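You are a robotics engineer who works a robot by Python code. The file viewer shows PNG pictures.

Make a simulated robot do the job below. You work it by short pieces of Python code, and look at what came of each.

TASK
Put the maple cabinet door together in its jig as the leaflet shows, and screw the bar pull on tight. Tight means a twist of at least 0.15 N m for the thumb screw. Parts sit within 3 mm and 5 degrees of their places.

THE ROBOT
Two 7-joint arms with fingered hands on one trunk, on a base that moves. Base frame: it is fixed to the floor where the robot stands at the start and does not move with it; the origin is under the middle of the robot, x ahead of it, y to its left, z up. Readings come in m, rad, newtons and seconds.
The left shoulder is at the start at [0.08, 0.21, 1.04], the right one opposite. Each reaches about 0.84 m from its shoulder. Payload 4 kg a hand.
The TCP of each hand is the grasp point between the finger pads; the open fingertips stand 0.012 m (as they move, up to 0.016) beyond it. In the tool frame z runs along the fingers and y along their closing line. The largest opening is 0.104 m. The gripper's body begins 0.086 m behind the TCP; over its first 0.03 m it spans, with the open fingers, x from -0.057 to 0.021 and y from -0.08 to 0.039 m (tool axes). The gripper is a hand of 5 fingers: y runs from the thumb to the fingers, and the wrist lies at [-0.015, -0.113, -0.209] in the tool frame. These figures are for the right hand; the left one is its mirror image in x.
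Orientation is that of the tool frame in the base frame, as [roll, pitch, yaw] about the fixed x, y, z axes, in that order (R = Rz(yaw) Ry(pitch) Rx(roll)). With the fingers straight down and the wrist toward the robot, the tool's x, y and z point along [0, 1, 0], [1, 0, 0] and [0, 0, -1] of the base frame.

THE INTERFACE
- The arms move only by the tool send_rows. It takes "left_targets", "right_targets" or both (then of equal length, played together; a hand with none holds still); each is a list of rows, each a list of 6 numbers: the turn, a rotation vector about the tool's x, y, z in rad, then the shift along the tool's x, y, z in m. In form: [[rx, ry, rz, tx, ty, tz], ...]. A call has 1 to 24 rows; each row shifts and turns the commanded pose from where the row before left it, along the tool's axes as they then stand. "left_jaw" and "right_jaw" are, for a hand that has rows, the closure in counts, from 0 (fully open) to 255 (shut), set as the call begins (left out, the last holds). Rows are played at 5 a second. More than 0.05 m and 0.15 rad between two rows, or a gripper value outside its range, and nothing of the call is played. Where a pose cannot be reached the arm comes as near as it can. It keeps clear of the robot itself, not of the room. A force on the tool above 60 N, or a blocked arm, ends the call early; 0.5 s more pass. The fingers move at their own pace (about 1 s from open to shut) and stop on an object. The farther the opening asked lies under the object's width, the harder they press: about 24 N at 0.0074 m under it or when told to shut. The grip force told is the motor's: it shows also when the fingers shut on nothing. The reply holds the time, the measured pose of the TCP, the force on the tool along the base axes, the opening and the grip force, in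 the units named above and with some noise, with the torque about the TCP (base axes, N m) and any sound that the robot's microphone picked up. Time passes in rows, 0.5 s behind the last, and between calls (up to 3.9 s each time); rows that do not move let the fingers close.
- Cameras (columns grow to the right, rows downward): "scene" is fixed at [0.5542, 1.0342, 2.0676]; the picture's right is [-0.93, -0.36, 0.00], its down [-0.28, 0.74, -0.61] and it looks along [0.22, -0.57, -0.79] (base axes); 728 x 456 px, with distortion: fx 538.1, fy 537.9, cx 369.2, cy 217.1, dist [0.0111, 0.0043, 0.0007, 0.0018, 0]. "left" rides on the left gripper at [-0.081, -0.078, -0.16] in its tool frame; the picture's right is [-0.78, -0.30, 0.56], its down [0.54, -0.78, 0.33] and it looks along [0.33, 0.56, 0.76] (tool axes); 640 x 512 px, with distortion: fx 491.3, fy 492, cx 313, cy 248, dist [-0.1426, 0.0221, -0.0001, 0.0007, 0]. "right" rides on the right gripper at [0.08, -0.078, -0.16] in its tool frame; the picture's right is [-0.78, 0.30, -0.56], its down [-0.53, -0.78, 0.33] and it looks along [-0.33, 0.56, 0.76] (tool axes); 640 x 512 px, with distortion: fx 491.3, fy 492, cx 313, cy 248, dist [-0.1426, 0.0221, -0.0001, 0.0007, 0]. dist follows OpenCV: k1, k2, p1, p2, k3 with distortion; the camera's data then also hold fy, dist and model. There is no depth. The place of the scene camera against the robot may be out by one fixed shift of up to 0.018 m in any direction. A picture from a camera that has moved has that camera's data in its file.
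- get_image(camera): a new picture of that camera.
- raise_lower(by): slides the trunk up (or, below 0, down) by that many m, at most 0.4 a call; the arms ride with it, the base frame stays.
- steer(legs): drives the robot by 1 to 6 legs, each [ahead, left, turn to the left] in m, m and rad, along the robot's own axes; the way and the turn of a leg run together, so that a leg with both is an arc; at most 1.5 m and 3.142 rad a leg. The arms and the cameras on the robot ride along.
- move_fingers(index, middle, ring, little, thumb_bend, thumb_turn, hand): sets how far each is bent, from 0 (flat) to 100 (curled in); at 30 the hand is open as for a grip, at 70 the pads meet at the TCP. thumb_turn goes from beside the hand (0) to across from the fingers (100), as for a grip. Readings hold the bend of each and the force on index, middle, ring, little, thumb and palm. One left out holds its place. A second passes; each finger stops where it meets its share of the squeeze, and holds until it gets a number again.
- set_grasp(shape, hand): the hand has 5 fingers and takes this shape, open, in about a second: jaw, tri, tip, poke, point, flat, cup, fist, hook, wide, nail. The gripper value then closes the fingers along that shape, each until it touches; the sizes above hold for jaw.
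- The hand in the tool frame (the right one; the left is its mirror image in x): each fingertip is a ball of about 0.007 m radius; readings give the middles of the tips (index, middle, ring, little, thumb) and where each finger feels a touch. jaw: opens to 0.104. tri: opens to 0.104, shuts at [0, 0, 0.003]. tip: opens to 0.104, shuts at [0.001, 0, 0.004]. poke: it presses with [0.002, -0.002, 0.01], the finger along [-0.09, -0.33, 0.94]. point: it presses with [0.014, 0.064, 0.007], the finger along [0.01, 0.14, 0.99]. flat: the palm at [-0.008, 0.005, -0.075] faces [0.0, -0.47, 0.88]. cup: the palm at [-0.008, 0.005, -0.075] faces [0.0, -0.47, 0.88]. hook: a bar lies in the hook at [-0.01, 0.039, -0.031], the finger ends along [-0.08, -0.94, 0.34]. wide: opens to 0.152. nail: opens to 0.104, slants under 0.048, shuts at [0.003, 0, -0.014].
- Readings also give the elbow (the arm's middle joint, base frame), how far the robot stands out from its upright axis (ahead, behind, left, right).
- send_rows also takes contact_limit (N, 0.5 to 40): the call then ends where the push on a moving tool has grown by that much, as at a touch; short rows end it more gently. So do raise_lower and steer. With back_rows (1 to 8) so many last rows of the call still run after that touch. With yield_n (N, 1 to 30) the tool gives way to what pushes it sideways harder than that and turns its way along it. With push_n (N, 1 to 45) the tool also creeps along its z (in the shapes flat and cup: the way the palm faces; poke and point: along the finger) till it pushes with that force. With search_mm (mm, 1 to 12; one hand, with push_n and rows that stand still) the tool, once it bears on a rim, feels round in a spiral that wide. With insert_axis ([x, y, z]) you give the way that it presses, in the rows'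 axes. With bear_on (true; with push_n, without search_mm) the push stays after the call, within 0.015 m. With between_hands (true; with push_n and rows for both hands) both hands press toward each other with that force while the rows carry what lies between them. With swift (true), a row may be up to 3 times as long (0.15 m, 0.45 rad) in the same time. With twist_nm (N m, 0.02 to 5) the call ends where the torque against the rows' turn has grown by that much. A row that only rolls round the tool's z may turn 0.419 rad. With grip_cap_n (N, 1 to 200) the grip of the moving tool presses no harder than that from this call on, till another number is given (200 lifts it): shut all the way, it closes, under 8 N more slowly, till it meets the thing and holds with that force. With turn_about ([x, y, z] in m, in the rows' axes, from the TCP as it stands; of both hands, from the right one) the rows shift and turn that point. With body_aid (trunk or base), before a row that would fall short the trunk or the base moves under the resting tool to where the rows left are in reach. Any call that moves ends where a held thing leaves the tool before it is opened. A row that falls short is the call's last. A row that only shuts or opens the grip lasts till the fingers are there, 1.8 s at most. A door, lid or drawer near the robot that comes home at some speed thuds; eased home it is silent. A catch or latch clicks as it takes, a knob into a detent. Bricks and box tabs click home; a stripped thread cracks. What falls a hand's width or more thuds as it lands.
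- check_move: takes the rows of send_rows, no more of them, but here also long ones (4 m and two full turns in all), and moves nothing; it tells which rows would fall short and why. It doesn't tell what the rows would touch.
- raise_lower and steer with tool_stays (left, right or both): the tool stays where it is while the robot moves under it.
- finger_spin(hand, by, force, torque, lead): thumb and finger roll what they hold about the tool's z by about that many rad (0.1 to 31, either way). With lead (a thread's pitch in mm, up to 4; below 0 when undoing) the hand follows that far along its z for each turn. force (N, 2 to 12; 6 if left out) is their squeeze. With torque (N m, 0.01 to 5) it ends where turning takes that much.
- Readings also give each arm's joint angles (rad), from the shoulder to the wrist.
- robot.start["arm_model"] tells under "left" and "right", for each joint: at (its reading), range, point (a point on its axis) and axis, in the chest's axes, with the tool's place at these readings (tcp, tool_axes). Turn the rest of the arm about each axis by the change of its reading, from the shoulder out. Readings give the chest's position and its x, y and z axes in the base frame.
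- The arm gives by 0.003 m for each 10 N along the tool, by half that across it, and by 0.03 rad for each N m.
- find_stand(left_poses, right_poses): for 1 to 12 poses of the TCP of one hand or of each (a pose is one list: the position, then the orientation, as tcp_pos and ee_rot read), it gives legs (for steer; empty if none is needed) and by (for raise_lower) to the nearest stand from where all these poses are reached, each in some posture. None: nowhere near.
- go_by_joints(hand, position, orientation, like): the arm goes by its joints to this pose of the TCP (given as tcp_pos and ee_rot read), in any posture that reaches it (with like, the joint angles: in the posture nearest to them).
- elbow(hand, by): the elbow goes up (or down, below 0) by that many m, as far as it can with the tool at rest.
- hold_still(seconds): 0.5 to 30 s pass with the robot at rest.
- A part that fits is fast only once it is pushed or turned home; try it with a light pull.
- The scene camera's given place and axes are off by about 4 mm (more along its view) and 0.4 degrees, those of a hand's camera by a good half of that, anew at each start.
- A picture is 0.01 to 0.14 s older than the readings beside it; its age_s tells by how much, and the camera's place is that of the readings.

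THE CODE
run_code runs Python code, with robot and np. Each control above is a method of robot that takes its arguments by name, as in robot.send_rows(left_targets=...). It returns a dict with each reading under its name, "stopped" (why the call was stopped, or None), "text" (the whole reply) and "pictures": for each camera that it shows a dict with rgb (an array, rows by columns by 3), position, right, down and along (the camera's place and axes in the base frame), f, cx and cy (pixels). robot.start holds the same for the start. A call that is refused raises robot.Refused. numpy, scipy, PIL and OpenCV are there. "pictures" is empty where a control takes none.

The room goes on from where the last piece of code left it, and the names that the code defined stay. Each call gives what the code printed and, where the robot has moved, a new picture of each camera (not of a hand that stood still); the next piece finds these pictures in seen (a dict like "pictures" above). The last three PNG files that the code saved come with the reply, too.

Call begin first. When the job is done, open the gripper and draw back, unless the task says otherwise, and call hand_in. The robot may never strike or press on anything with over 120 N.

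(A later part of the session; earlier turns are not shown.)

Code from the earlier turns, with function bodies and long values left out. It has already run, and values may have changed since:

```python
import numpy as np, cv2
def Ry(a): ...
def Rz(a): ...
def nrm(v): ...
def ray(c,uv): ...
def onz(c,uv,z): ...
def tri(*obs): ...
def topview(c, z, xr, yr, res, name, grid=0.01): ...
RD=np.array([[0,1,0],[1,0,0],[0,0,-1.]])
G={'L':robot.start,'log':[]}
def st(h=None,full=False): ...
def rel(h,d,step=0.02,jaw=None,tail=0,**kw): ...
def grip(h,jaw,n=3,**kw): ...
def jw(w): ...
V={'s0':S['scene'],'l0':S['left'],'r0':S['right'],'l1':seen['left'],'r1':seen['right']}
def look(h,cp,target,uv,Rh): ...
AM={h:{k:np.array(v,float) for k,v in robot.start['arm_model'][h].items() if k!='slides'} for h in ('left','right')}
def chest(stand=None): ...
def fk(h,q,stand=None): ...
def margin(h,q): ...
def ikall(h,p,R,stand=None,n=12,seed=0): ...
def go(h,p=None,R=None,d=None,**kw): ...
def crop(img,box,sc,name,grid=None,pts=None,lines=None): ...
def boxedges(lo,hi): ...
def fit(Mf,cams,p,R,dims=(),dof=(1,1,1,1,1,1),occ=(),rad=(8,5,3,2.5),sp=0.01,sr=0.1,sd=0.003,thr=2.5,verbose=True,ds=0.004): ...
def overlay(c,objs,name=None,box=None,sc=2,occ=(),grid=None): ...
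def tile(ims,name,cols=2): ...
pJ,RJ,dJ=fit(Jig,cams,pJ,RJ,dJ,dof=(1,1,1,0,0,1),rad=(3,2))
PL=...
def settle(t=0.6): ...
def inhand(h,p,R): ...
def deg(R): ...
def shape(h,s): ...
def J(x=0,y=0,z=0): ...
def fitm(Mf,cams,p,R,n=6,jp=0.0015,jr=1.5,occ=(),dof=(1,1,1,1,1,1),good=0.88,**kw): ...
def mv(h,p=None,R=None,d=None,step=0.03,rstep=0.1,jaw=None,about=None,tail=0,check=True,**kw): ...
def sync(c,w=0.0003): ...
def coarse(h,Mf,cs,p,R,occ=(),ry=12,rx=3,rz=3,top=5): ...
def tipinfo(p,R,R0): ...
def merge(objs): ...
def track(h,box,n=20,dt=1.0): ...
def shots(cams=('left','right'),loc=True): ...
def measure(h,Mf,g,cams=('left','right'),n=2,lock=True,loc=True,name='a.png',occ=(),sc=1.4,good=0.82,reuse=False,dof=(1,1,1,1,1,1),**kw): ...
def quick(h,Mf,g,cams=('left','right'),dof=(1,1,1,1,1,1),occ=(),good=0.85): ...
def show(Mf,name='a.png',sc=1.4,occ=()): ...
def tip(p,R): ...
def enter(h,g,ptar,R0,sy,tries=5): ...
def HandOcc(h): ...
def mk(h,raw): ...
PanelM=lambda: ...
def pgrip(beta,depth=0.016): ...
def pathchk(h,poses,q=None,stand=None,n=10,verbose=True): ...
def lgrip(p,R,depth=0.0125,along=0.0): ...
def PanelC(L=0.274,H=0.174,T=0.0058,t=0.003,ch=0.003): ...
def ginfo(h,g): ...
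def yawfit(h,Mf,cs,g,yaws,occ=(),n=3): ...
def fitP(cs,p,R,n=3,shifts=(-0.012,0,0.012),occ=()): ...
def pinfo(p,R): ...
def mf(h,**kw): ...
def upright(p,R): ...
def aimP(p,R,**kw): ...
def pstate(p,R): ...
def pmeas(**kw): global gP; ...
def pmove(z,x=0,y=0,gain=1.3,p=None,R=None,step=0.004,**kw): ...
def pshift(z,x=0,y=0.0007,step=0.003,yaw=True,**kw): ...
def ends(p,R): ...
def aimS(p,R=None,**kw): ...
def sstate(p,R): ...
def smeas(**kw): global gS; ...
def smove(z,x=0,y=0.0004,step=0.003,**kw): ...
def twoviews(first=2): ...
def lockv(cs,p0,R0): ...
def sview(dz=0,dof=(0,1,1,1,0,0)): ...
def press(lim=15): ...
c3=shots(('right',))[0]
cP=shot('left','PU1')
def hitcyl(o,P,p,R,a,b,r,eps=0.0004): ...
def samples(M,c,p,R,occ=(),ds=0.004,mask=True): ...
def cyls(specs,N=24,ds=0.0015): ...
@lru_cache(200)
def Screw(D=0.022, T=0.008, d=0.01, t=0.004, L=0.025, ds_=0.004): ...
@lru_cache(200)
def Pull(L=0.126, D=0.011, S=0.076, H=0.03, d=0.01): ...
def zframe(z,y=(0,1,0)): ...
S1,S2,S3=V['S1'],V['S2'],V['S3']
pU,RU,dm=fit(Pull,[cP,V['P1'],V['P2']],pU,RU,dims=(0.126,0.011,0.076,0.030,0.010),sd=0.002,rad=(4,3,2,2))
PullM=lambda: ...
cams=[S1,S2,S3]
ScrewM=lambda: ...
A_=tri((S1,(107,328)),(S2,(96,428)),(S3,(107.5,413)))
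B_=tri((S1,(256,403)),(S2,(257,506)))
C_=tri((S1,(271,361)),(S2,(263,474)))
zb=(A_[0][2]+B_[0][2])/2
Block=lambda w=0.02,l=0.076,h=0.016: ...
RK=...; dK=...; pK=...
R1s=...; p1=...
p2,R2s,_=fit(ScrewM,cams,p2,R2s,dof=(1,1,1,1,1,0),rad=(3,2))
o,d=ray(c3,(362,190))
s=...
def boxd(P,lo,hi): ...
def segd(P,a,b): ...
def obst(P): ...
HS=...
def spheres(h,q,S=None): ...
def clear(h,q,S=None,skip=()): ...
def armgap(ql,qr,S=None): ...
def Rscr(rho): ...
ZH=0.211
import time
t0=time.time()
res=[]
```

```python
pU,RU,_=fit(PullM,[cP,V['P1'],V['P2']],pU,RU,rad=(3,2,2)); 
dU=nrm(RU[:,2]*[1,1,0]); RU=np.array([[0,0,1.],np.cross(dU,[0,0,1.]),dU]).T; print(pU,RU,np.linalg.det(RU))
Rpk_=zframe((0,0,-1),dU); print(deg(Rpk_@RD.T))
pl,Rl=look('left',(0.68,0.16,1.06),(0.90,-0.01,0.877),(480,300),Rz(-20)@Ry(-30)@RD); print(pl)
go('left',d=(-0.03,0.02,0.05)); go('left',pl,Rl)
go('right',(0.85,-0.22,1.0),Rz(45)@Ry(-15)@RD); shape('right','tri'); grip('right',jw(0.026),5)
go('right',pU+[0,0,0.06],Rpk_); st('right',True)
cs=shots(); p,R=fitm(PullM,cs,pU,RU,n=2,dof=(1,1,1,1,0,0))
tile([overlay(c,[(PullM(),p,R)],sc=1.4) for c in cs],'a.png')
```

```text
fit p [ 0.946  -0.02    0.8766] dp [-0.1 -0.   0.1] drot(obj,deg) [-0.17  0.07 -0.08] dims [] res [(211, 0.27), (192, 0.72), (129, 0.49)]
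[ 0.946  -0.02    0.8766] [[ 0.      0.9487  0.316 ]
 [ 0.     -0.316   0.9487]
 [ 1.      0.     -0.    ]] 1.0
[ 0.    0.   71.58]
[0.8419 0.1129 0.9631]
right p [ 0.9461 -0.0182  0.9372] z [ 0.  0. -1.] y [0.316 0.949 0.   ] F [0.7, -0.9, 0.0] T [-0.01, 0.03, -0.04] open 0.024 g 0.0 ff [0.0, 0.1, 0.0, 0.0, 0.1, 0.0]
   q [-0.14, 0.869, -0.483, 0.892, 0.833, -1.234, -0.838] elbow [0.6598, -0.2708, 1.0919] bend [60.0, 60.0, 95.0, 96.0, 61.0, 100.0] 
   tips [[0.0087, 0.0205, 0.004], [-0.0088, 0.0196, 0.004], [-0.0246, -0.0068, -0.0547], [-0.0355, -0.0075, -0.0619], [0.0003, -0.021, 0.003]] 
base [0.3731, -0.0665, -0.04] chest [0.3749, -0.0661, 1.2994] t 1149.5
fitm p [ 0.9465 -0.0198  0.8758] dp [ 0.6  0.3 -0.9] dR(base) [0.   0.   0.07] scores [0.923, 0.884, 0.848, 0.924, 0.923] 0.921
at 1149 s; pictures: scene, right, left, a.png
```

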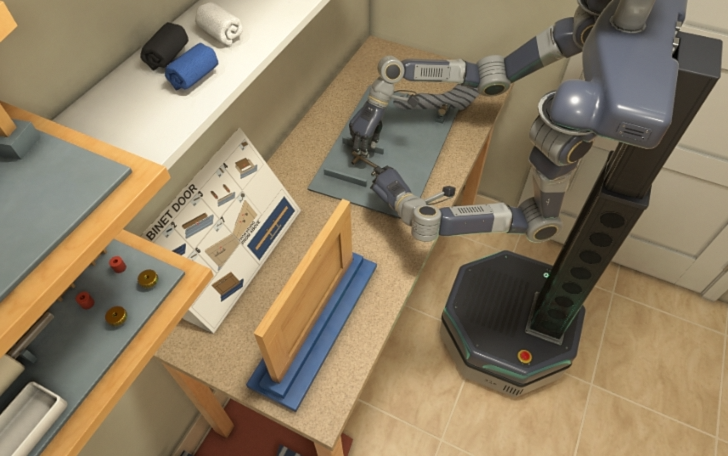

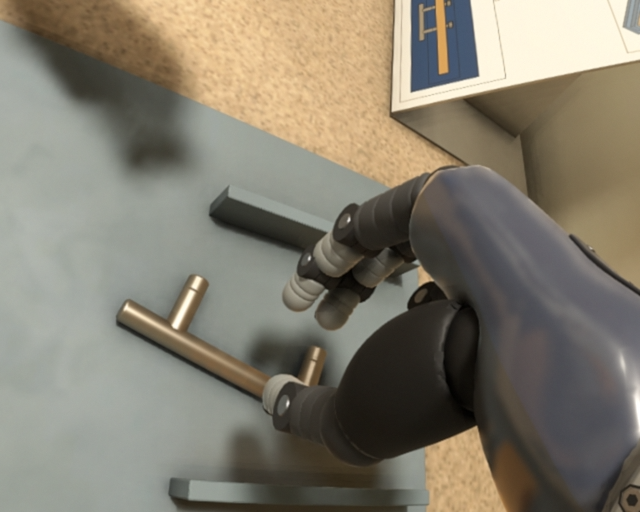

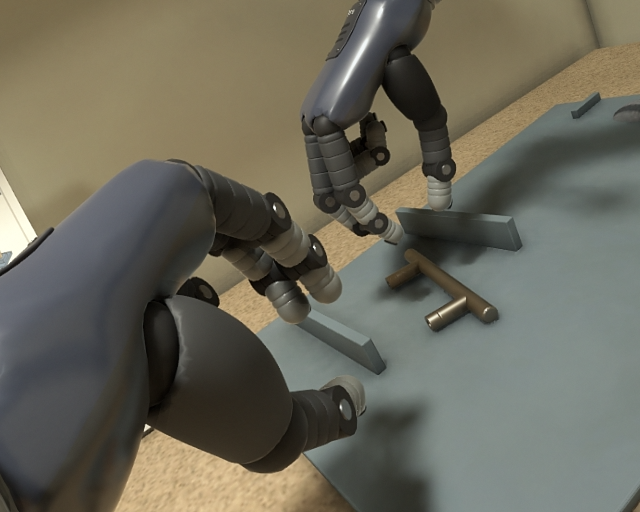

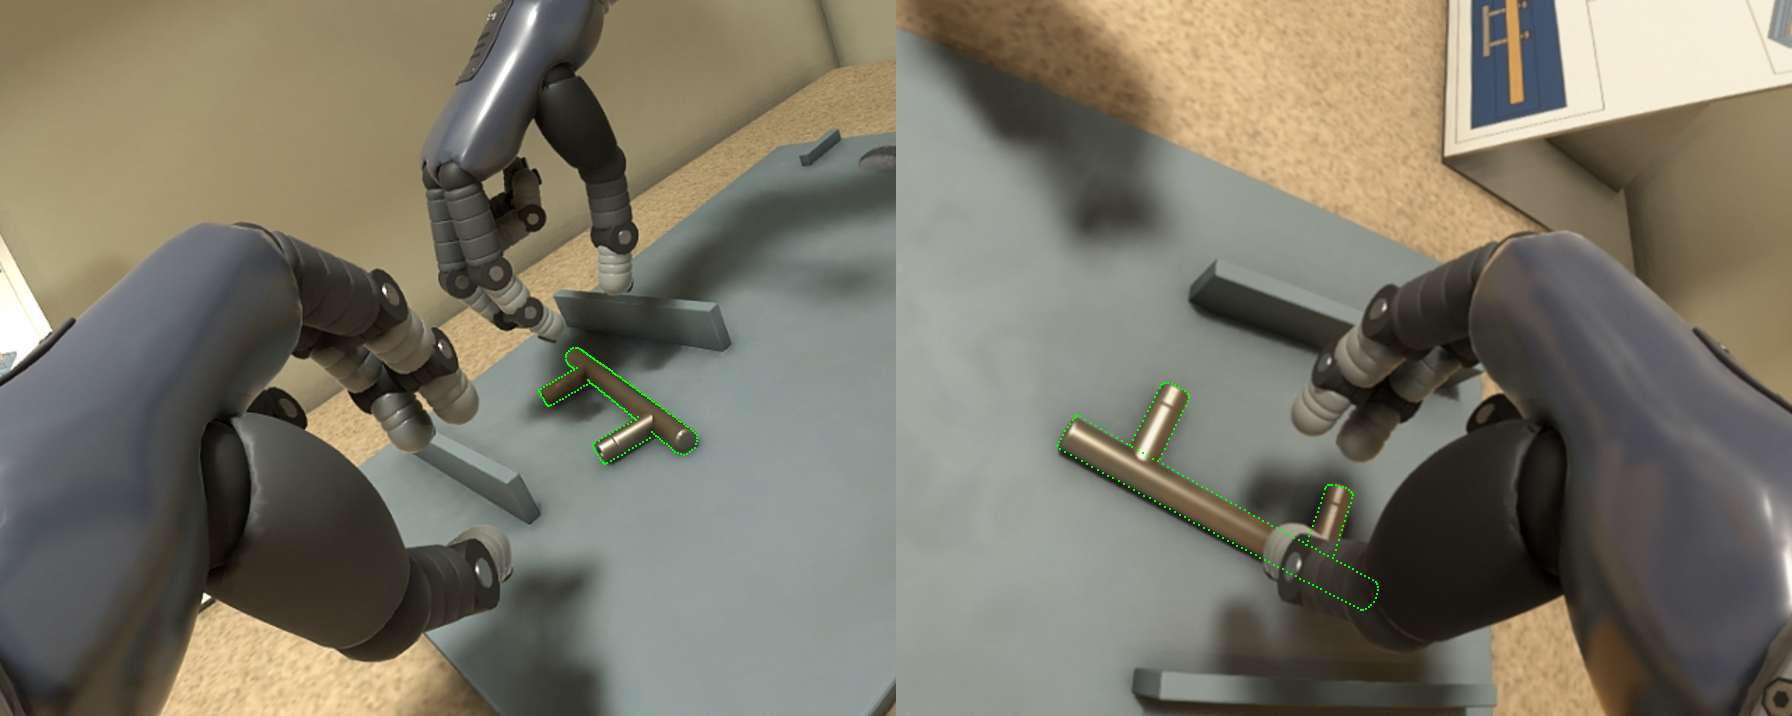

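```python
import inspect
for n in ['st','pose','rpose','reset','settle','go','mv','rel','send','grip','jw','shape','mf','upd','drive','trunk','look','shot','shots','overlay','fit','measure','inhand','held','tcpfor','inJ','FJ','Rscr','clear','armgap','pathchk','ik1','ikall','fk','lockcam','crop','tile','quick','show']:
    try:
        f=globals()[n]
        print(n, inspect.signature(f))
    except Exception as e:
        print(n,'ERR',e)
st('right');st('left')
```

```text
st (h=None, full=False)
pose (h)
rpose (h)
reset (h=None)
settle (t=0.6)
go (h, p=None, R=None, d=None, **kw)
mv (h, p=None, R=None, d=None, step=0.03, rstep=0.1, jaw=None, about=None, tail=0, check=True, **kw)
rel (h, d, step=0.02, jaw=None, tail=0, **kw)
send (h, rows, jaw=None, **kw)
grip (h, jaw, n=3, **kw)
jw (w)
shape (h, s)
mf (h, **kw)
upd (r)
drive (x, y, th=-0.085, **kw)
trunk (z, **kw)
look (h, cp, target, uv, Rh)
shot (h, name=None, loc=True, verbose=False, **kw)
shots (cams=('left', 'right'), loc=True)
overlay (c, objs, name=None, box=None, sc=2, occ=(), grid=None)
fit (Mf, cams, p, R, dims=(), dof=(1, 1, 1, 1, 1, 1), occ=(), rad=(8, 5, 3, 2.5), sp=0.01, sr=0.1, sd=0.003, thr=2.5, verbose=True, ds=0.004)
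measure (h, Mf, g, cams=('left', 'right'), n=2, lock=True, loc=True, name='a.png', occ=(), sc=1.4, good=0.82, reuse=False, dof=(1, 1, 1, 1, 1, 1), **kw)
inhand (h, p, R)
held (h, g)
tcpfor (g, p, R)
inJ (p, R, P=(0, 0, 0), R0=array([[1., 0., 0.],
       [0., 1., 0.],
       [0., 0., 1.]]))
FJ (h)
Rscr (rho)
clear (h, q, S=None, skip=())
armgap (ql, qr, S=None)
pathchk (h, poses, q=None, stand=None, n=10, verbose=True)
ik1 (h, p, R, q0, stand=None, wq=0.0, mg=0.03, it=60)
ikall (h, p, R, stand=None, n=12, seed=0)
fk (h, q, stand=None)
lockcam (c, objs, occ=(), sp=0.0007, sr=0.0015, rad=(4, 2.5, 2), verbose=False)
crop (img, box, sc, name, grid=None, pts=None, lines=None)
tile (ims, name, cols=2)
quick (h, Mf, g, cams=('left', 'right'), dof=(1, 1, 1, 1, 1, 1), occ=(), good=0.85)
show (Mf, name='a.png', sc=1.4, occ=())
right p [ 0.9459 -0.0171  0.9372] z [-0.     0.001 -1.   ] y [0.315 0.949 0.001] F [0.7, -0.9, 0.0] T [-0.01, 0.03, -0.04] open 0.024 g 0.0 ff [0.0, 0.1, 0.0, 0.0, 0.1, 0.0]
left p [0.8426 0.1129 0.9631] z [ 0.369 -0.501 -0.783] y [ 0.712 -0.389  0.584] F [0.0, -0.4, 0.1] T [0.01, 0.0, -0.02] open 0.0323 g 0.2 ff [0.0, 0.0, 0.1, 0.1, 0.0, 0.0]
at 1149 s; pictures: none, as the robot has not moved
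```

```python
cs=shots()
print(type(cs))
c0=robot.get_image(camera='scene')
from PIL import Image
def saveim(a,name): Image.fromarray(np.asarray(a).astype(np.uint8)).save(name)
try:
    print(c0.keys())
except Exception as e: print(e)
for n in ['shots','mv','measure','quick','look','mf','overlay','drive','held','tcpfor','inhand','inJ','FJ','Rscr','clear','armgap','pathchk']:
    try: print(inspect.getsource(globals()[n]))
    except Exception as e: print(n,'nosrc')
```

```text
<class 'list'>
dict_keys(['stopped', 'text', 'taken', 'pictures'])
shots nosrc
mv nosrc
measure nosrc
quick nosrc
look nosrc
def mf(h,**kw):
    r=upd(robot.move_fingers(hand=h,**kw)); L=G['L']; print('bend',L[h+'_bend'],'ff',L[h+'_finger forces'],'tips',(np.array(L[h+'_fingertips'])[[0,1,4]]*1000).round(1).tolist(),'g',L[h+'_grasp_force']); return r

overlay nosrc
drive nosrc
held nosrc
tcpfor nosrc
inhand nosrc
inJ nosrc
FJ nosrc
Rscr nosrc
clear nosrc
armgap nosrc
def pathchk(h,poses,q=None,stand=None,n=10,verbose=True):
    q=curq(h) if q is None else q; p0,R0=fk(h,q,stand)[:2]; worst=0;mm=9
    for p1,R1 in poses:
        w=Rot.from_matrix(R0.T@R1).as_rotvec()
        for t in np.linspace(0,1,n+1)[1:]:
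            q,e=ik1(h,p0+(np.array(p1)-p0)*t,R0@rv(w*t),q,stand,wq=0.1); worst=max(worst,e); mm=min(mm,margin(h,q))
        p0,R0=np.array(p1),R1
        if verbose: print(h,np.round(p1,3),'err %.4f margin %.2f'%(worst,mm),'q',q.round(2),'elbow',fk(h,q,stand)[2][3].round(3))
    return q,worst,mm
at 1149 s; pictures: none, as the robot has not moved
```

```python
print(cs[0].keys())
saveim(cs[0]['rgb'],'a.png'); saveim(cs[1]['rgb'],'b.png'); saveim(c0['pictures']['scene']['rgb'],'c.png')
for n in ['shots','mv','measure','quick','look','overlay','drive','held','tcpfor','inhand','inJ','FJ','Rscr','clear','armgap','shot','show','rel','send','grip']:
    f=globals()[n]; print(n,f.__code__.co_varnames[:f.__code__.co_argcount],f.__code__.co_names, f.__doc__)
```

```text
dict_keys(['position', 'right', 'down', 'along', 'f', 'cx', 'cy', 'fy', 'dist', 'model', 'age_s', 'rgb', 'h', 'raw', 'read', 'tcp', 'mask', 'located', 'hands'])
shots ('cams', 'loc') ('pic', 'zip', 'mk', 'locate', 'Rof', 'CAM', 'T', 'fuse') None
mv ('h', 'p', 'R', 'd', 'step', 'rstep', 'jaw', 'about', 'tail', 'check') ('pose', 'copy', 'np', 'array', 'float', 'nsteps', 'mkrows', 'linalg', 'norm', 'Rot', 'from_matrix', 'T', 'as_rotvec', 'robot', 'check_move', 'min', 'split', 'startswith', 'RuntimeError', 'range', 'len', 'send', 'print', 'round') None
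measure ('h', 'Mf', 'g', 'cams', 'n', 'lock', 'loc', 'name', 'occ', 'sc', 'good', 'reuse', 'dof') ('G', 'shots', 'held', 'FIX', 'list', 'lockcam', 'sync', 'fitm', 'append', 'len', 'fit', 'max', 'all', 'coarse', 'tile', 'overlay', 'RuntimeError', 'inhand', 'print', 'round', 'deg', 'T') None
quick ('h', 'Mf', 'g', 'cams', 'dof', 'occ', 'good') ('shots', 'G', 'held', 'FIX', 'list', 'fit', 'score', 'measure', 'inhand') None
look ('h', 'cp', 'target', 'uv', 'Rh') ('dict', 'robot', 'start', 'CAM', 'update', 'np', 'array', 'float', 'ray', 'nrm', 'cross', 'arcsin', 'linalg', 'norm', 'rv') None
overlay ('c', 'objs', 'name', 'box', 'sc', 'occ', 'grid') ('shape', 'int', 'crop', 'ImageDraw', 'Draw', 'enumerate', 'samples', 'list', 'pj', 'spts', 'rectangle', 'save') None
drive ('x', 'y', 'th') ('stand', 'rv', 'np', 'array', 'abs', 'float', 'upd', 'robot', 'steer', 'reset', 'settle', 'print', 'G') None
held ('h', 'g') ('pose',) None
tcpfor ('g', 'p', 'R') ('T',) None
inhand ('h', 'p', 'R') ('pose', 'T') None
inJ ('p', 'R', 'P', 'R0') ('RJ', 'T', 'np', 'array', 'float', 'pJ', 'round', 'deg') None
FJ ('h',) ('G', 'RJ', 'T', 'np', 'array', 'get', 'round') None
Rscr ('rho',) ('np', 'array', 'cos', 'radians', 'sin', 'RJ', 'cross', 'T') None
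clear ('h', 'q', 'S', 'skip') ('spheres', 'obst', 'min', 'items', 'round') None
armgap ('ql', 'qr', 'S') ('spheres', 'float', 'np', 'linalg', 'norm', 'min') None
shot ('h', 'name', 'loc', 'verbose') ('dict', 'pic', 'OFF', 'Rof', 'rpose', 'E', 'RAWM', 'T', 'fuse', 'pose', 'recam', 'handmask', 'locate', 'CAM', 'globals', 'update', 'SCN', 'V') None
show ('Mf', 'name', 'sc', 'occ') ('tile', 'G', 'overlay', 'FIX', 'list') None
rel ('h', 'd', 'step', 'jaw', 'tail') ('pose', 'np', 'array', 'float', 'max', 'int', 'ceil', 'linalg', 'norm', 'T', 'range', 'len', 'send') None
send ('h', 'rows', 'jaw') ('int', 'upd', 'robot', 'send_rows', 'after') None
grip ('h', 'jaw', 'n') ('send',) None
at 1149 s; pictures: a.png, b.png, c.png
```

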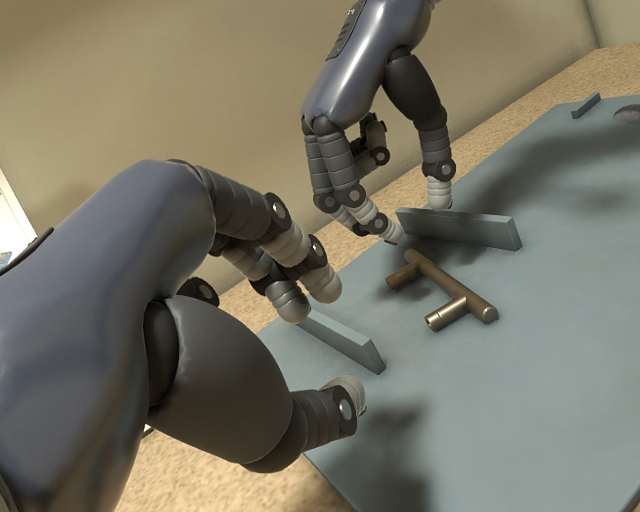

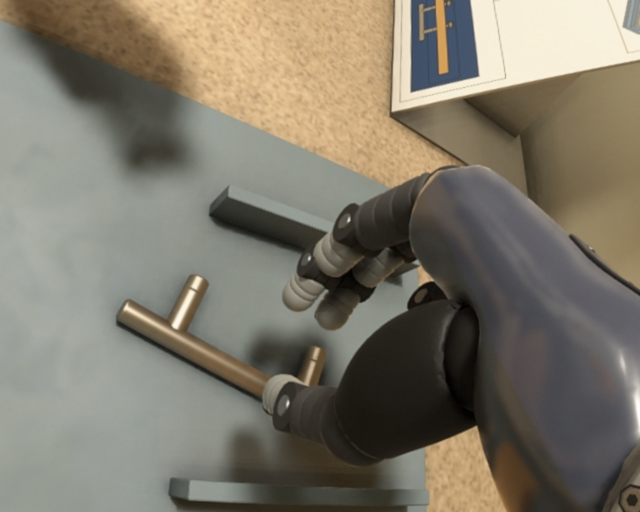

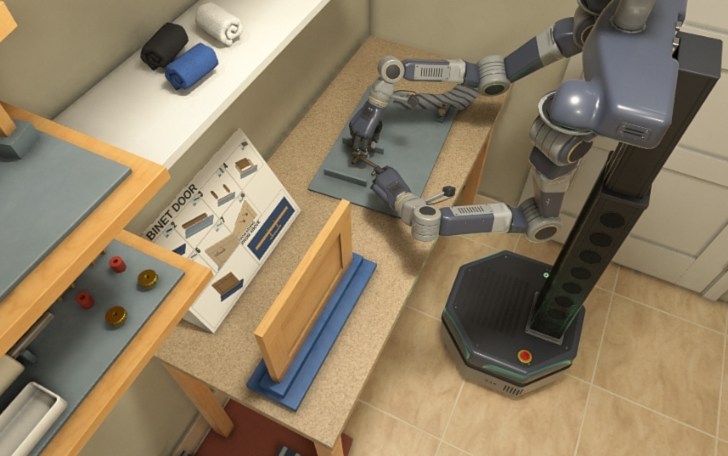

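```python
print(pU,RU.round(3), Rpk_.round(3))
r=fit(lambda:PullM,cs,pU,RU,dof=(1,1,1,0,0,1)) if False else None
try:
    r=fit(Pull,cs,pU,RU)
    print(r)
except Exception as e:
    print('ERR',e)
import dis
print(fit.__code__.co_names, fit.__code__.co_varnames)
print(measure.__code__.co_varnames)
```

```text
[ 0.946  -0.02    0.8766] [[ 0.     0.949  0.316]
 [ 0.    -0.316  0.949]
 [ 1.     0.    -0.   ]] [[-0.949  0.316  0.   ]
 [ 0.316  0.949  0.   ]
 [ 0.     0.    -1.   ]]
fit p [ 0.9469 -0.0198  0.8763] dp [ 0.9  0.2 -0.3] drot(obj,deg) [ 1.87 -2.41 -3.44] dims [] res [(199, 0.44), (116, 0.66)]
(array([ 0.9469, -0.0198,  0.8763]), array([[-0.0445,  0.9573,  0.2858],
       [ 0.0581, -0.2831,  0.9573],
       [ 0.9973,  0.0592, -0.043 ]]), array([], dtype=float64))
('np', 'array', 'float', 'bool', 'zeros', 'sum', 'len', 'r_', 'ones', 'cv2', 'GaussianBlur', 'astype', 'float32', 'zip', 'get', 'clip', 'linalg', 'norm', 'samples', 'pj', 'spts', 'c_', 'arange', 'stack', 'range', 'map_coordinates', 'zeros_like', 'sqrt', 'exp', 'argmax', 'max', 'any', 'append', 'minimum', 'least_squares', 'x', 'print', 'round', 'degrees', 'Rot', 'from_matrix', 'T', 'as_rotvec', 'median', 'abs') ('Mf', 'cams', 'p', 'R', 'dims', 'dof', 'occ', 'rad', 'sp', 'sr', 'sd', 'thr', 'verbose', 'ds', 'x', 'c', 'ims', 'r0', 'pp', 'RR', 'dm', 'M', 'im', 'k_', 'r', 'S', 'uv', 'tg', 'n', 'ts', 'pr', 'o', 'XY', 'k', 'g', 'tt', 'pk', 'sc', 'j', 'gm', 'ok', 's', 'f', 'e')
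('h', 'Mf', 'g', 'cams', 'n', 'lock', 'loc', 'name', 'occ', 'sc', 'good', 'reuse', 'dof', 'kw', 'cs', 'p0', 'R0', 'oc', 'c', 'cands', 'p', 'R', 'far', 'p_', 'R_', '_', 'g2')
at 1149 s; pictures: none, as the robot has not moved
```

```python
p_,R_,_=fit(Pull,cs,pU,RU,dof=(1,1,1,1,0,0))
print(R_.round(3))
mv('right',p=[0.9465,-0.0195,0.902],R=Rpk_,step=0.01); settle(); st('right',True)
cs=shots()
p_,R_,_=fit(Pull,cs,p_,R_,dof=(1,1,1,1,0,0)); print(R_.round(3))
tile([overlay(c,[(PullM,p_,R_)],sc=1.3) for c in cs],'a.png')
```

```text
fit p [ 0.946  -0.0197  0.8759] dp [-0.   0.3 -0.7] drot(obj,deg) [0.36 0.   0.  ] dims [] res [(198, 0.38), (115, 0.18)]
[[ 0.     0.951  0.31 ]
 [ 0.    -0.31   0.951]
 [ 1.     0.     0.   ]]
right p [ 0.9466 -0.0197  0.9019] z [ 0.  0. -1.] y [0.316 0.949 0.   ] F [-0.5, 0.2, 1.0] T [0.0, 0.0, -0.03] open 0.024 g 0.1 ff [0.0, 0.1, 0.0, 0.1, 0.1, 0.1]
   q [-0.148, 0.84, -0.476, 0.813, 0.843, -1.159, -0.909] elbow [0.6568, -0.2696, 1.0882] bend [60.0, 60.0, 95.0, 96.0, 61.0, 100.0] 
   tips [[0.0087, 0.0205, 0.004], [-0.0088, 0.0196, 0.004], [-0.0246, -0.0068, -0.0547], [-0.0355, -0.0075, -0.0619], [0.0003, -0.021, 0.003]] 
base [0.3731, -0.0665, -0.04] chest [0.3762, -0.0656, 1.3009] t 1151.8
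fit p [ 0.946  -0.0197  0.8763] dp [0.  0.  0.4] drot(obj,deg) [0.23 0.   0.  ] dims [] res [(202, 0.61), (118, 0.29)]
[[ 0.     0.952  0.306]
 [ 0.    -0.306  0.952]
 [ 1.     0.     0.   ]]
Traceback (most recent call last):
  File "code182", line 6, in <module>
    tile([overlay(c,[(PullM,p_,R_)],sc=1.3) for c in cs],'a.png')
          ~~~~~~~^^^^^^^^^^^^^^^^^^^^^^^^^^
AttributeError: 'function' object has no attribute 'get'
at 1152 s; pictures: scene, right
```

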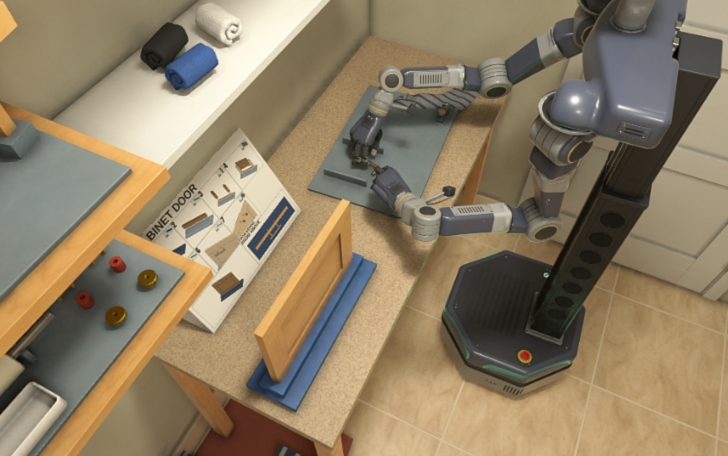

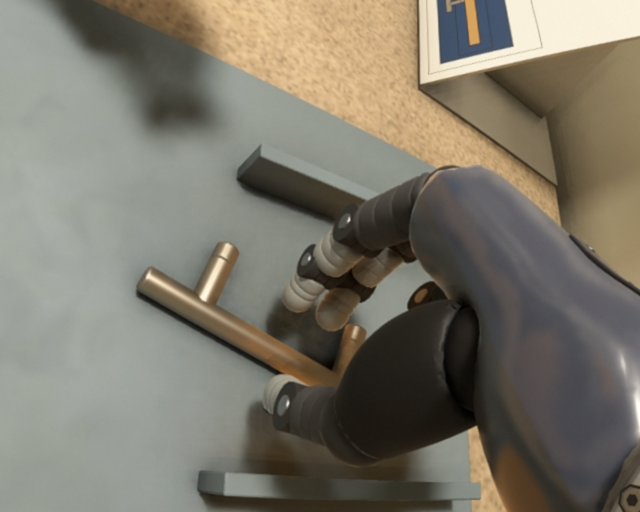

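```python
pU,RU=p_,R_
mv('right',p=[0.9462,-0.0197,0.887],R=Rpk_,step=0.005); settle()
r=rel('right',[0,0,-0.009],step=0.001,contact_limit=2.0); print(r['stopped']); settle(); st('right',True)
cs=shots()
tile([overlay(c,[(Pull(),pU,RU)],sc=1.3) for c in cs],'a.png')
```

```text
>> stopped in row 6 (right hand): the force on the tool changed by as much as was asked
stopped in row 6 (right hand): the force on the tool changed by as much as was asked; the commanded pose now lies on the row's line, as far along as the tool got
right p [ 0.9449 -0.0214  0.8835] z [ 0.     0.001 -1.   ] y [0.316 0.949 0.001] F [0.9, -0.3, -0.4] T [-0.02, 0.0, 0.01] open 0.0269 g 0.0 ff [0.1, 0.0, 0.1, 0.0, 0.1, 0.0]
   q [-0.159, 0.827, -0.471, 0.768, 0.852, -1.117, -0.946] elbow [0.6497, -0.268, 1.0855] bend [60.0, 60.0, 95.0, 96.0, 59.0, 100.0] 
   tips [[0.0087, 0.0205, 0.004], [-0.0088, 0.0196, 0.004], [-0.0246, -0.0068, -0.0547], [-0.0355, -0.0075, -0.0619], [0.0, -0.0206, 0.0031]] 
base [0.3731, -0.0665, -0.04] chest [0.3762, -0.0656, 1.3009] t 1155.9
at 1156 s; pictures: scene, right, a.png
```

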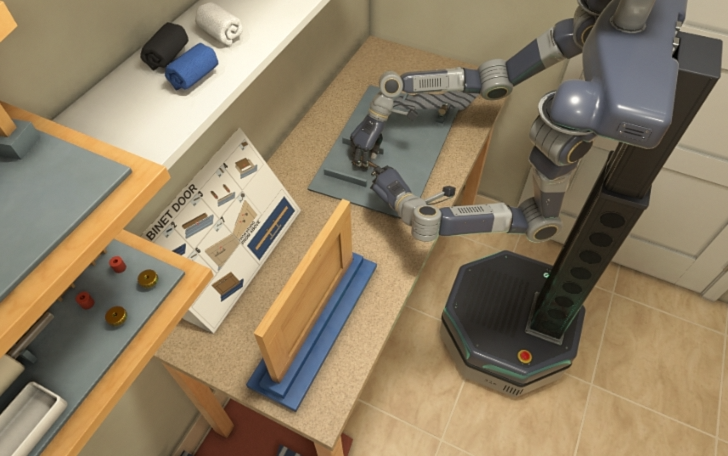

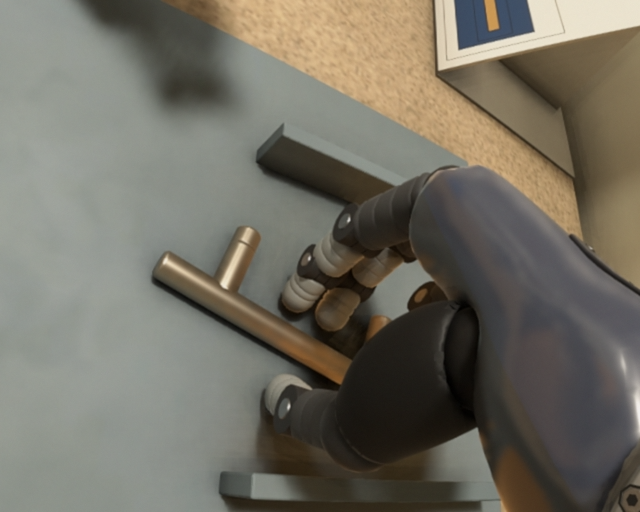

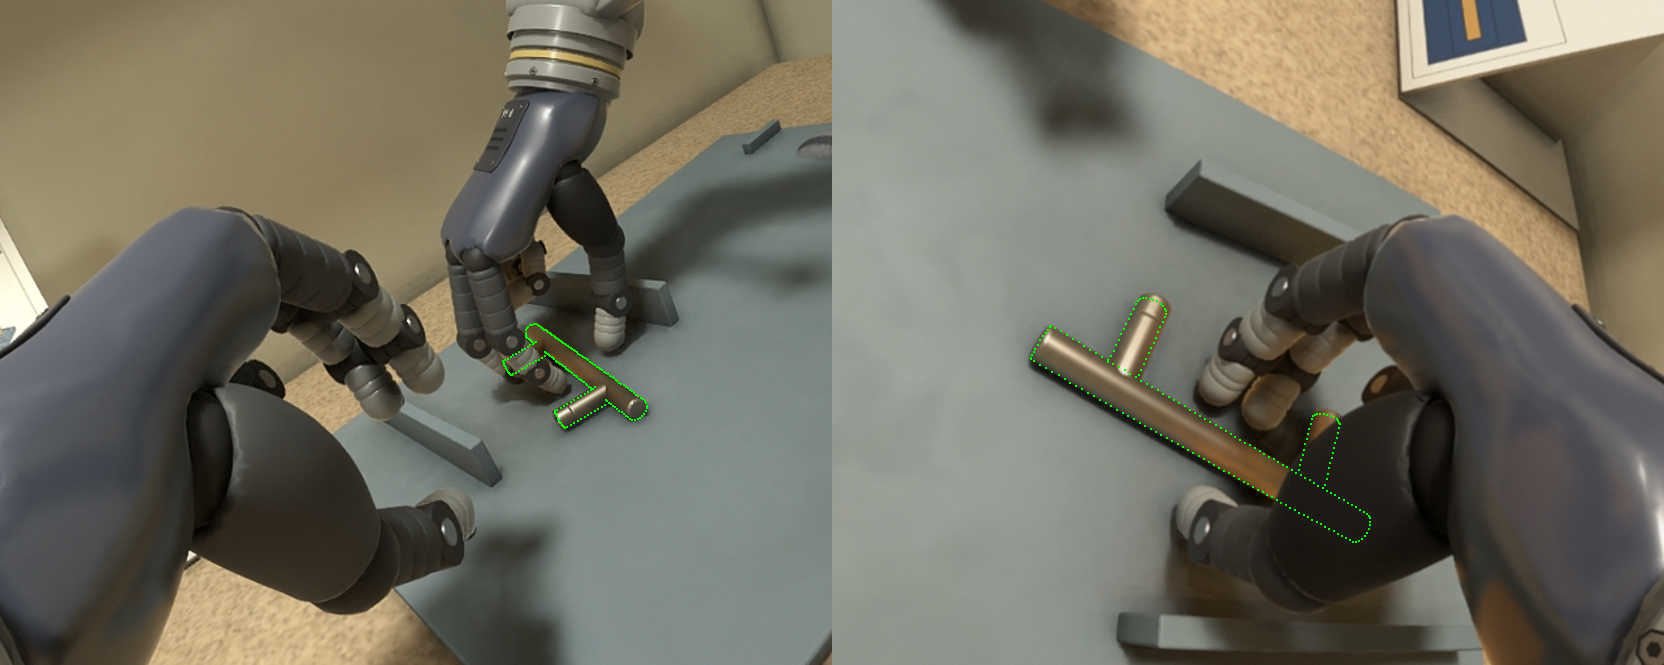

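```python
mv('right',p=[0.9462,-0.0197,0.8828],R=Rpk_,step=0.002); settle(); st('right')
for b in (63,65,66,67,68):
    mf('right',index=b,middle=b,thumb_bend=b); st('right')
```

```text
right p [ 0.9464 -0.02    0.8833] z [ 0.    -0.001 -1.   ] y [ 0.316  0.949 -0.001] F [0.1, 0.0, 3.4] T [-0.04, 0.01, 0.03] open 0.0257 g 0.0 ff [0.1, 0.1, 0.1, 0.0, 3.1, 0.1]
bend [63.0, 63.0, 95.0, 96.0, 62.0, 100.0] ff [0.0, 0.0, 0.0, 0.0, 2.6, 0.1] tips [[7.4, 15.8, 4.4], [-11.3, 15.6, 4.5], [0.3, -17.8, 3.0]] g 1.3
right p [ 0.9464 -0.02    0.8833] z [ 0.    -0.001 -1.   ] y [ 0.316  0.949 -0.001] F [-0.3, 1.9, 2.6] T [-0.02, 0.02, -0.01] open 0.0194 g 1.3 ff [0.0, 0.0, 0.0, 0.0, 2.6, 0.1]
bend [66.0, 66.0, 95.0, 96.0, 62.0, 100.0] ff [1.8, 1.1, 0.1, 0.1, 0.1, 0.0] tips [[4.5, 12.1, 3.5], [-10.6, 12.9, 3.8], [0.2, -18.5, 2.2]] g 0.7
right p [ 0.9464 -0.02    0.8833] z [ 0.    -0.001 -1.   ] y [ 0.316  0.949 -0.001] F [1.2, 1.1, 2.4] T [0.06, -0.02, 0.0] open 0.0158 g 0.7 ff [1.8, 1.1, 0.1, 0.1, 0.1, 0.0]
bend [67.0, 68.0, 95.0, 96.0, 62.0, 100.0] ff [0.0, 0.1, 0.1, 0.1, 2.5, 0.1] tips [[6.3, 12.0, 4.3], [-10.0, 11.2, 2.6], [-1.0, -16.8, 2.1]] g 0.9
right p [ 0.9464 -0.02    0.8833] z [ 0.    -0.001 -1.   ] y [ 0.316  0.949 -0.001] F [-0.1, -1.4, 1.8] T [-0.08, 0.06, -0.01] open 0.0138 g 0.9 ff [0.0, 0.1, 0.1, 0.1, 2.5, 0.1]
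bend [68.0, 67.0, 95.0, 96.0, 64.0, 100.0] ff [0.0, 0.4, 0.0, 0.0, 2.8, 0.1] tips [[6.2, 9.6, 4.1], [-11.9, 11.2, 4.5], [0.3, -15.2, 2.4]] g 1.7
right p [ 0.9464 -0.02    0.8833] z [ 0.    -0.001 -1.   ] y [ 0.316  0.949 -0.001] F [-0.2, -1.9, 4.3] T [-0.05, 0.04, 0.02] open 0.0106 g 1.7 ff [0.0, 0.4, 0.0, 0.0, 2.8, 0.1]
bend [69.0, 70.0, 95.0, 96.0, 65.0, 100.0] ff [4.6, 2.3, 0.1, 0.0, 5.7, 0.0] tips [[6.8, 7.4, 3.9], [-10.1, 6.9, 3.1], [-0.5, -13.0, 1.7]] g 6.4
right p [ 0.9464 -0.02    0.8833] z [ 0.    -0.001 -1.   ] y [ 0.316  0.949 -0.001] F [0.7, 1.3, 3.0] T [0.02, 0.04, -0.01] open 0.0064 g 6.4 ff [4.6, 2.3, 0.1, 0.0, 5.7, 0.0]
at 1164 s; pictures: scene, right
```

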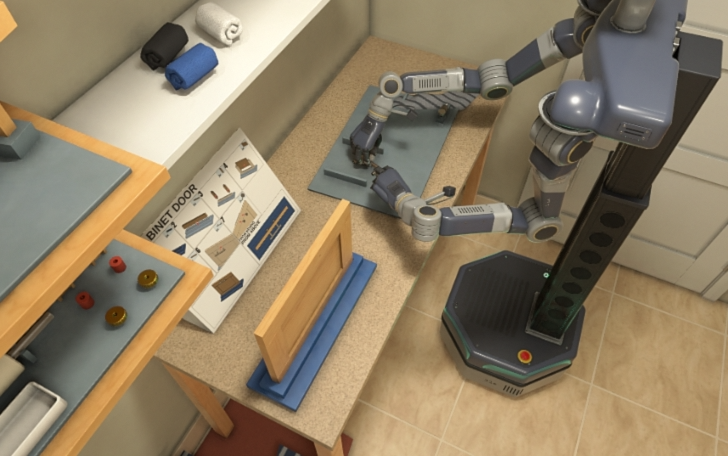

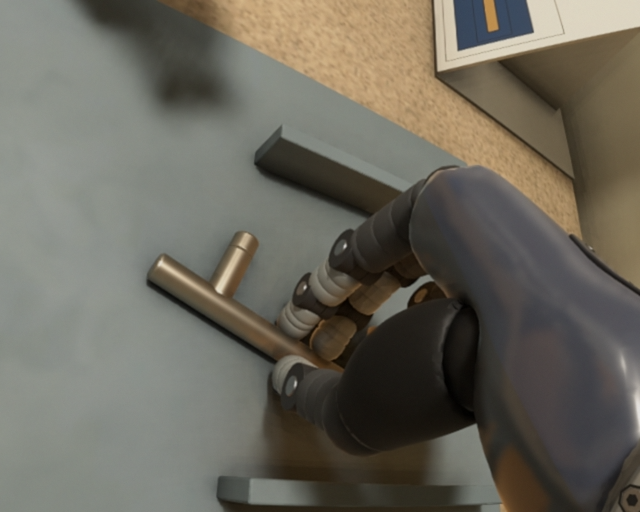

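```python
st('right',True)
cs=shots()
p_,R_,_=fit(Pull,cs,pU,RU)
print(inhand('right',p_,R_))
a=overlay(cs[0],[(Pull(),p_,R_)],box=(340,230,540,390),sc=4)
b=overlay(cs[1],[(Pull(),p_,R_)],box=(130,220,400,436),sc=3)
tile([a,b],'a.png')
```

```text
right p [ 0.9464 -0.02    0.8833] z [ 0.    -0.001 -1.   ] y [ 0.316  0.949 -0.001] F [0.7, 1.3, 3.0] T [0.02, 0.04, -0.01] open 0.0064 g 6.4 ff [4.6, 2.3, 0.1, 0.0, 5.7, 0.0]
   q [-0.162, 0.831, -0.469, 0.757, 0.853, -1.11, -0.951] elbow [0.6533, -0.2642, 1.0842] bend [69.0, 70.0, 95.0, 96.0, 65.0, 100.0] 
   tips [[0.0068, 0.0074, 0.0039], [-0.0101, 0.0069, 0.0031], [-0.0246, -0.0068, -0.0547], [-0.0355, -0.0075, -0.0619], [-0.0005, -0.013, 0.0017]] 
base [0.3731, -0.0665, -0.04] chest [0.375, -0.0664, 1.3007] t 1163.7
fit p [ 0.9446 -0.0223  0.8758] dp [-1.4 -2.6 -0.5] drot(obj,deg) [-2.8  -5.41 -0.45] dims [] res [(202, 0.61), (80, 0.29)]
(array([ 0.0009, -0.0029,  0.0073]), array([[ 0.0054, -0.9992, -0.0393],
       [ 0.0947, -0.0386,  0.9948],
       [-0.9955, -0.0091,  0.0944]]))
at 1164 s; pictures: a.png
```

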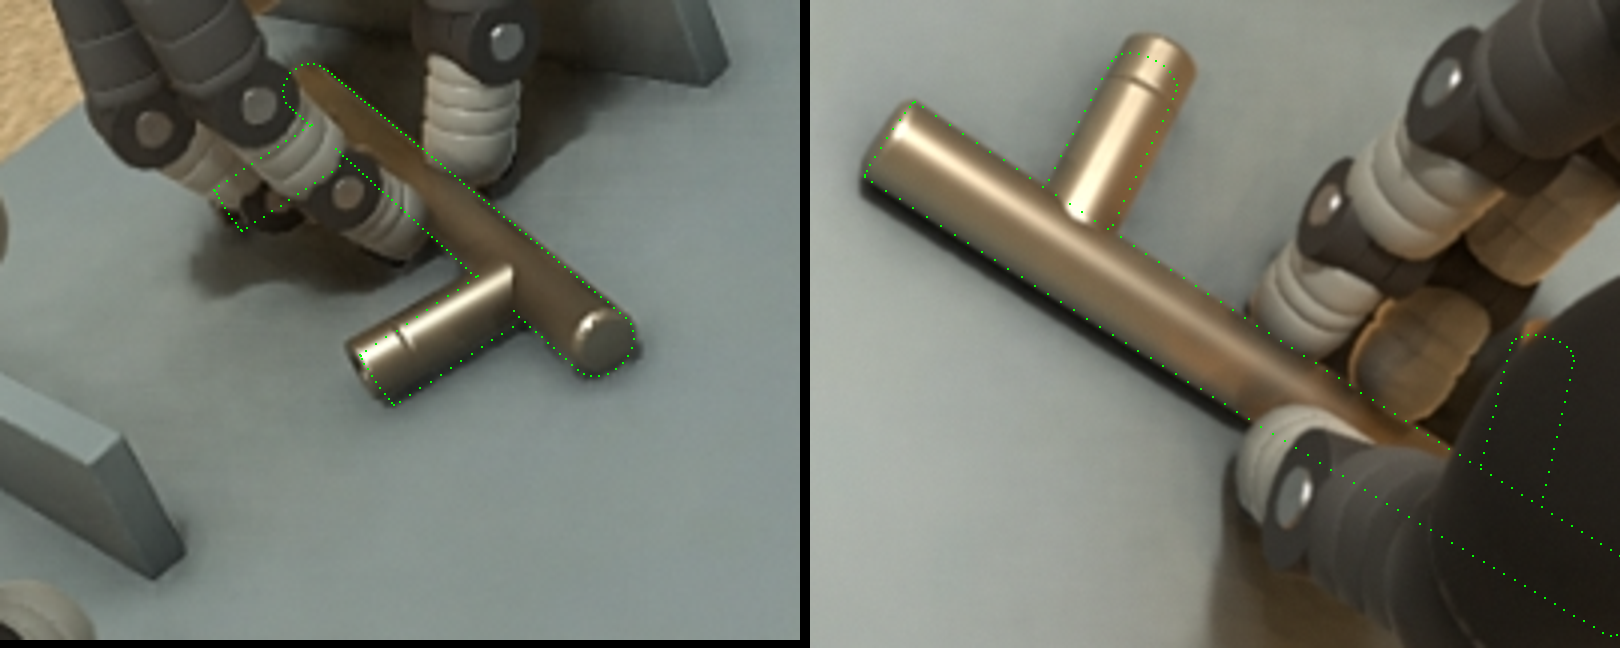

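```python
rel('right',[0,0,0.006],step=0.002); settle(); st('right',True)
cs=shots()
p_,R_,_=fit(Pull,cs,p_,RU)
print(inhand('right',p_,R_))
a=overlay(cs[0],[(Pull(),p_,R_)],box=(340,230,540,390),sc=4)
b=overlay(cs[1],[(Pull(),p_,R_)],box=(130,220,400,436),sc=3)
tile([a,b],'a.png')
```

```text
>> stopped in row 3 (right hand): the held thing left the tool; the commanded pose is now the measured one
right p [ 0.947  -0.0199  0.8885] z [ 0.     0.001 -1.   ] y [0.316 0.949 0.001] F [0.0, -0.6, 0.2] T [0.0, -0.02, 0.0] open 0.0067 g 0.2 ff [0.0, 0.1, 0.1, 0.0, 0.3, 0.0]
   q [-0.159, 0.833, -0.471, 0.778, 0.846, -1.127, -0.935] elbow [0.655, -0.2637, 1.0872] bend [68.0, 68.0, 95.0, 96.0, 67.0, 100.0] 
   tips [[0.0061, 0.0097, 0.0033], [-0.011, 0.0094, 0.004], [-0.0246, -0.0068, -0.0547], [-0.0355, -0.0075, -0.0619], [-0.0008, -0.0115, 0.0022]] 
base [0.3731, -0.0665, -0.04] chest [0.3759, -0.0661, 1.2994] t 1165.7
fit p [ 0.9441 -0.0237  0.8734] dp [-0.5 -1.5 -2.4] drot(obj,deg) [-2.09  1.24 -1.38] dims [] res [(188, 0.49), (90, 0.55)]
(array([ 0.0009, -0.0044,  0.0155]), array([[ 0.0242, -0.9994, -0.0259],
       [-0.0208, -0.0264,  0.9994],
       [-0.9995, -0.0237, -0.0215]]))
at 1166 s; pictures: scene, right, a.png
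```

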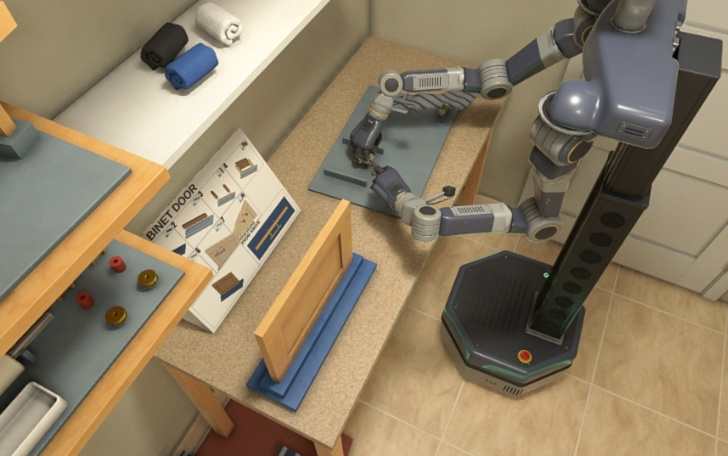

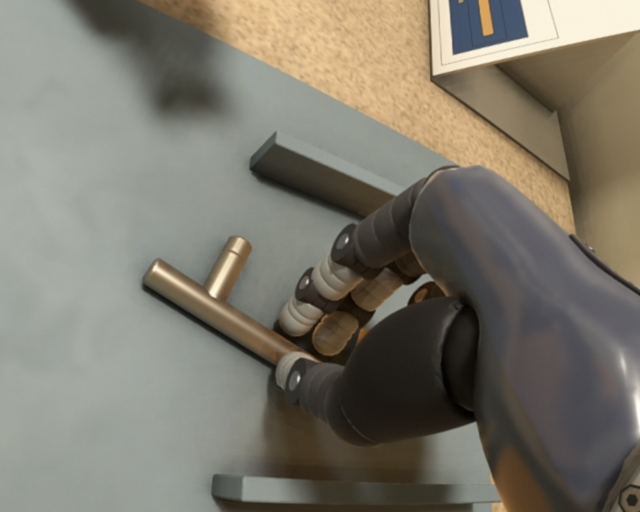

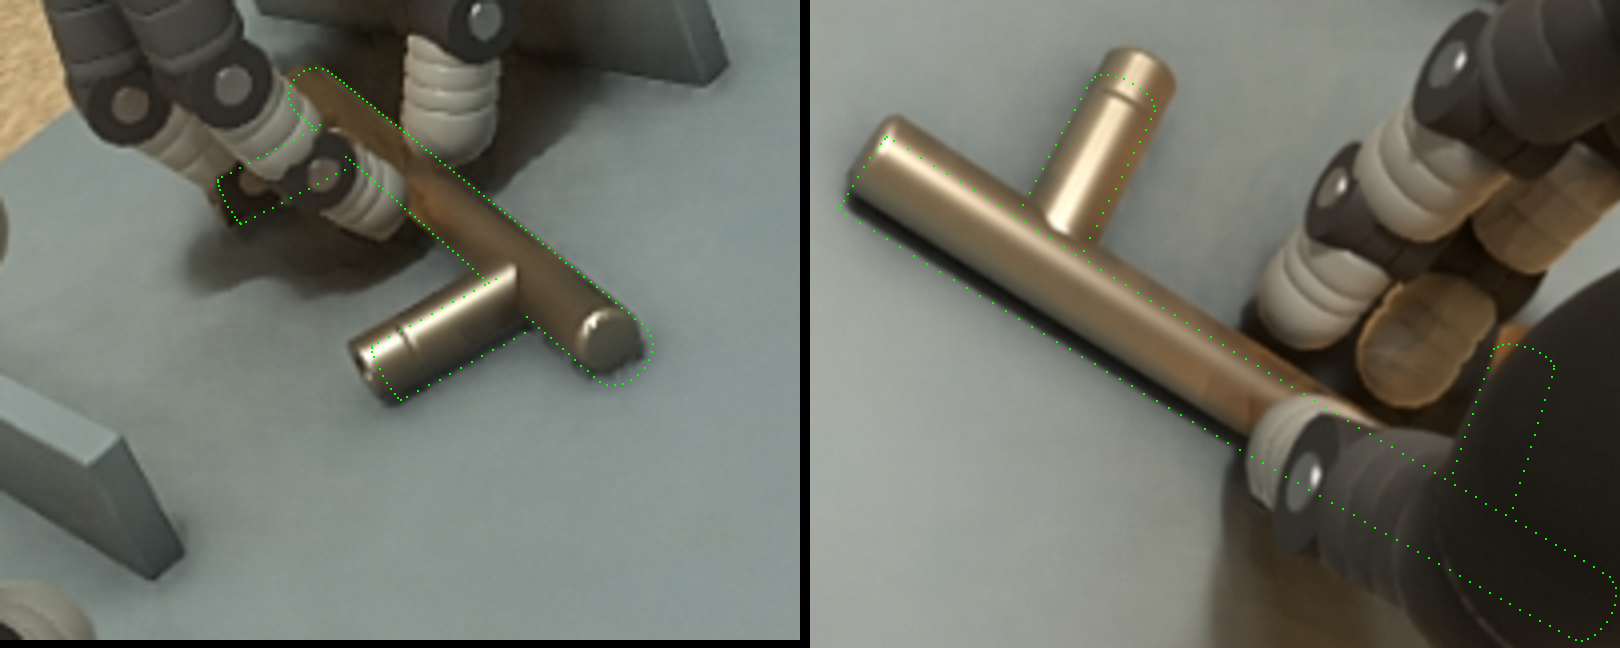

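```python
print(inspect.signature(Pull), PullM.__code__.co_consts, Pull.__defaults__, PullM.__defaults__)
mf('right',index=58,middle=58,thumb_bend=58)
mv('right',p=[0.9462,-0.0197,0.925],R=Rpk_,step=0.01); settle()
cs=shots()
crop(cs[1]['rgb'],(100,230,300,390),5,'a.png',grid=20)
crop(cs[0]['rgb'],(370,230,530,358),6,'b.png',grid=20)
```

```text
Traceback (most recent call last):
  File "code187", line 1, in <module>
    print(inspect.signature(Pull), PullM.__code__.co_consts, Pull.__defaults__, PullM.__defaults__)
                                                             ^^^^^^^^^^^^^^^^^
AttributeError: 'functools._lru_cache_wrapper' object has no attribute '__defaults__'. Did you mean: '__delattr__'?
at 1166 s; pictures: none, as the robot has not moved
```

```python
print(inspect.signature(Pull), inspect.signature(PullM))
mf('right',index=58,middle=58,thumb_bend=58)
mv('right',p=[0.9462,-0.0197,0.925],R=Rpk_,step=0.01); settle()
cs=shots()
crop(cs[1]['rgb'],(100,230,300,390),5,'a.png',grid=20)
crop(cs[0]['rgb'],(370,230,530,358),6,'b.png',grid=20)
```

```text
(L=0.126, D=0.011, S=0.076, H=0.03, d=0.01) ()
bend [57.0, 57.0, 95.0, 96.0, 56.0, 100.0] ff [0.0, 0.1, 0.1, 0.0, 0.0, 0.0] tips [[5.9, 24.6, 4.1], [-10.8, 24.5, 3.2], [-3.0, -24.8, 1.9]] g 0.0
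at 1168 s; pictures: scene, right, a.png, b.png
```

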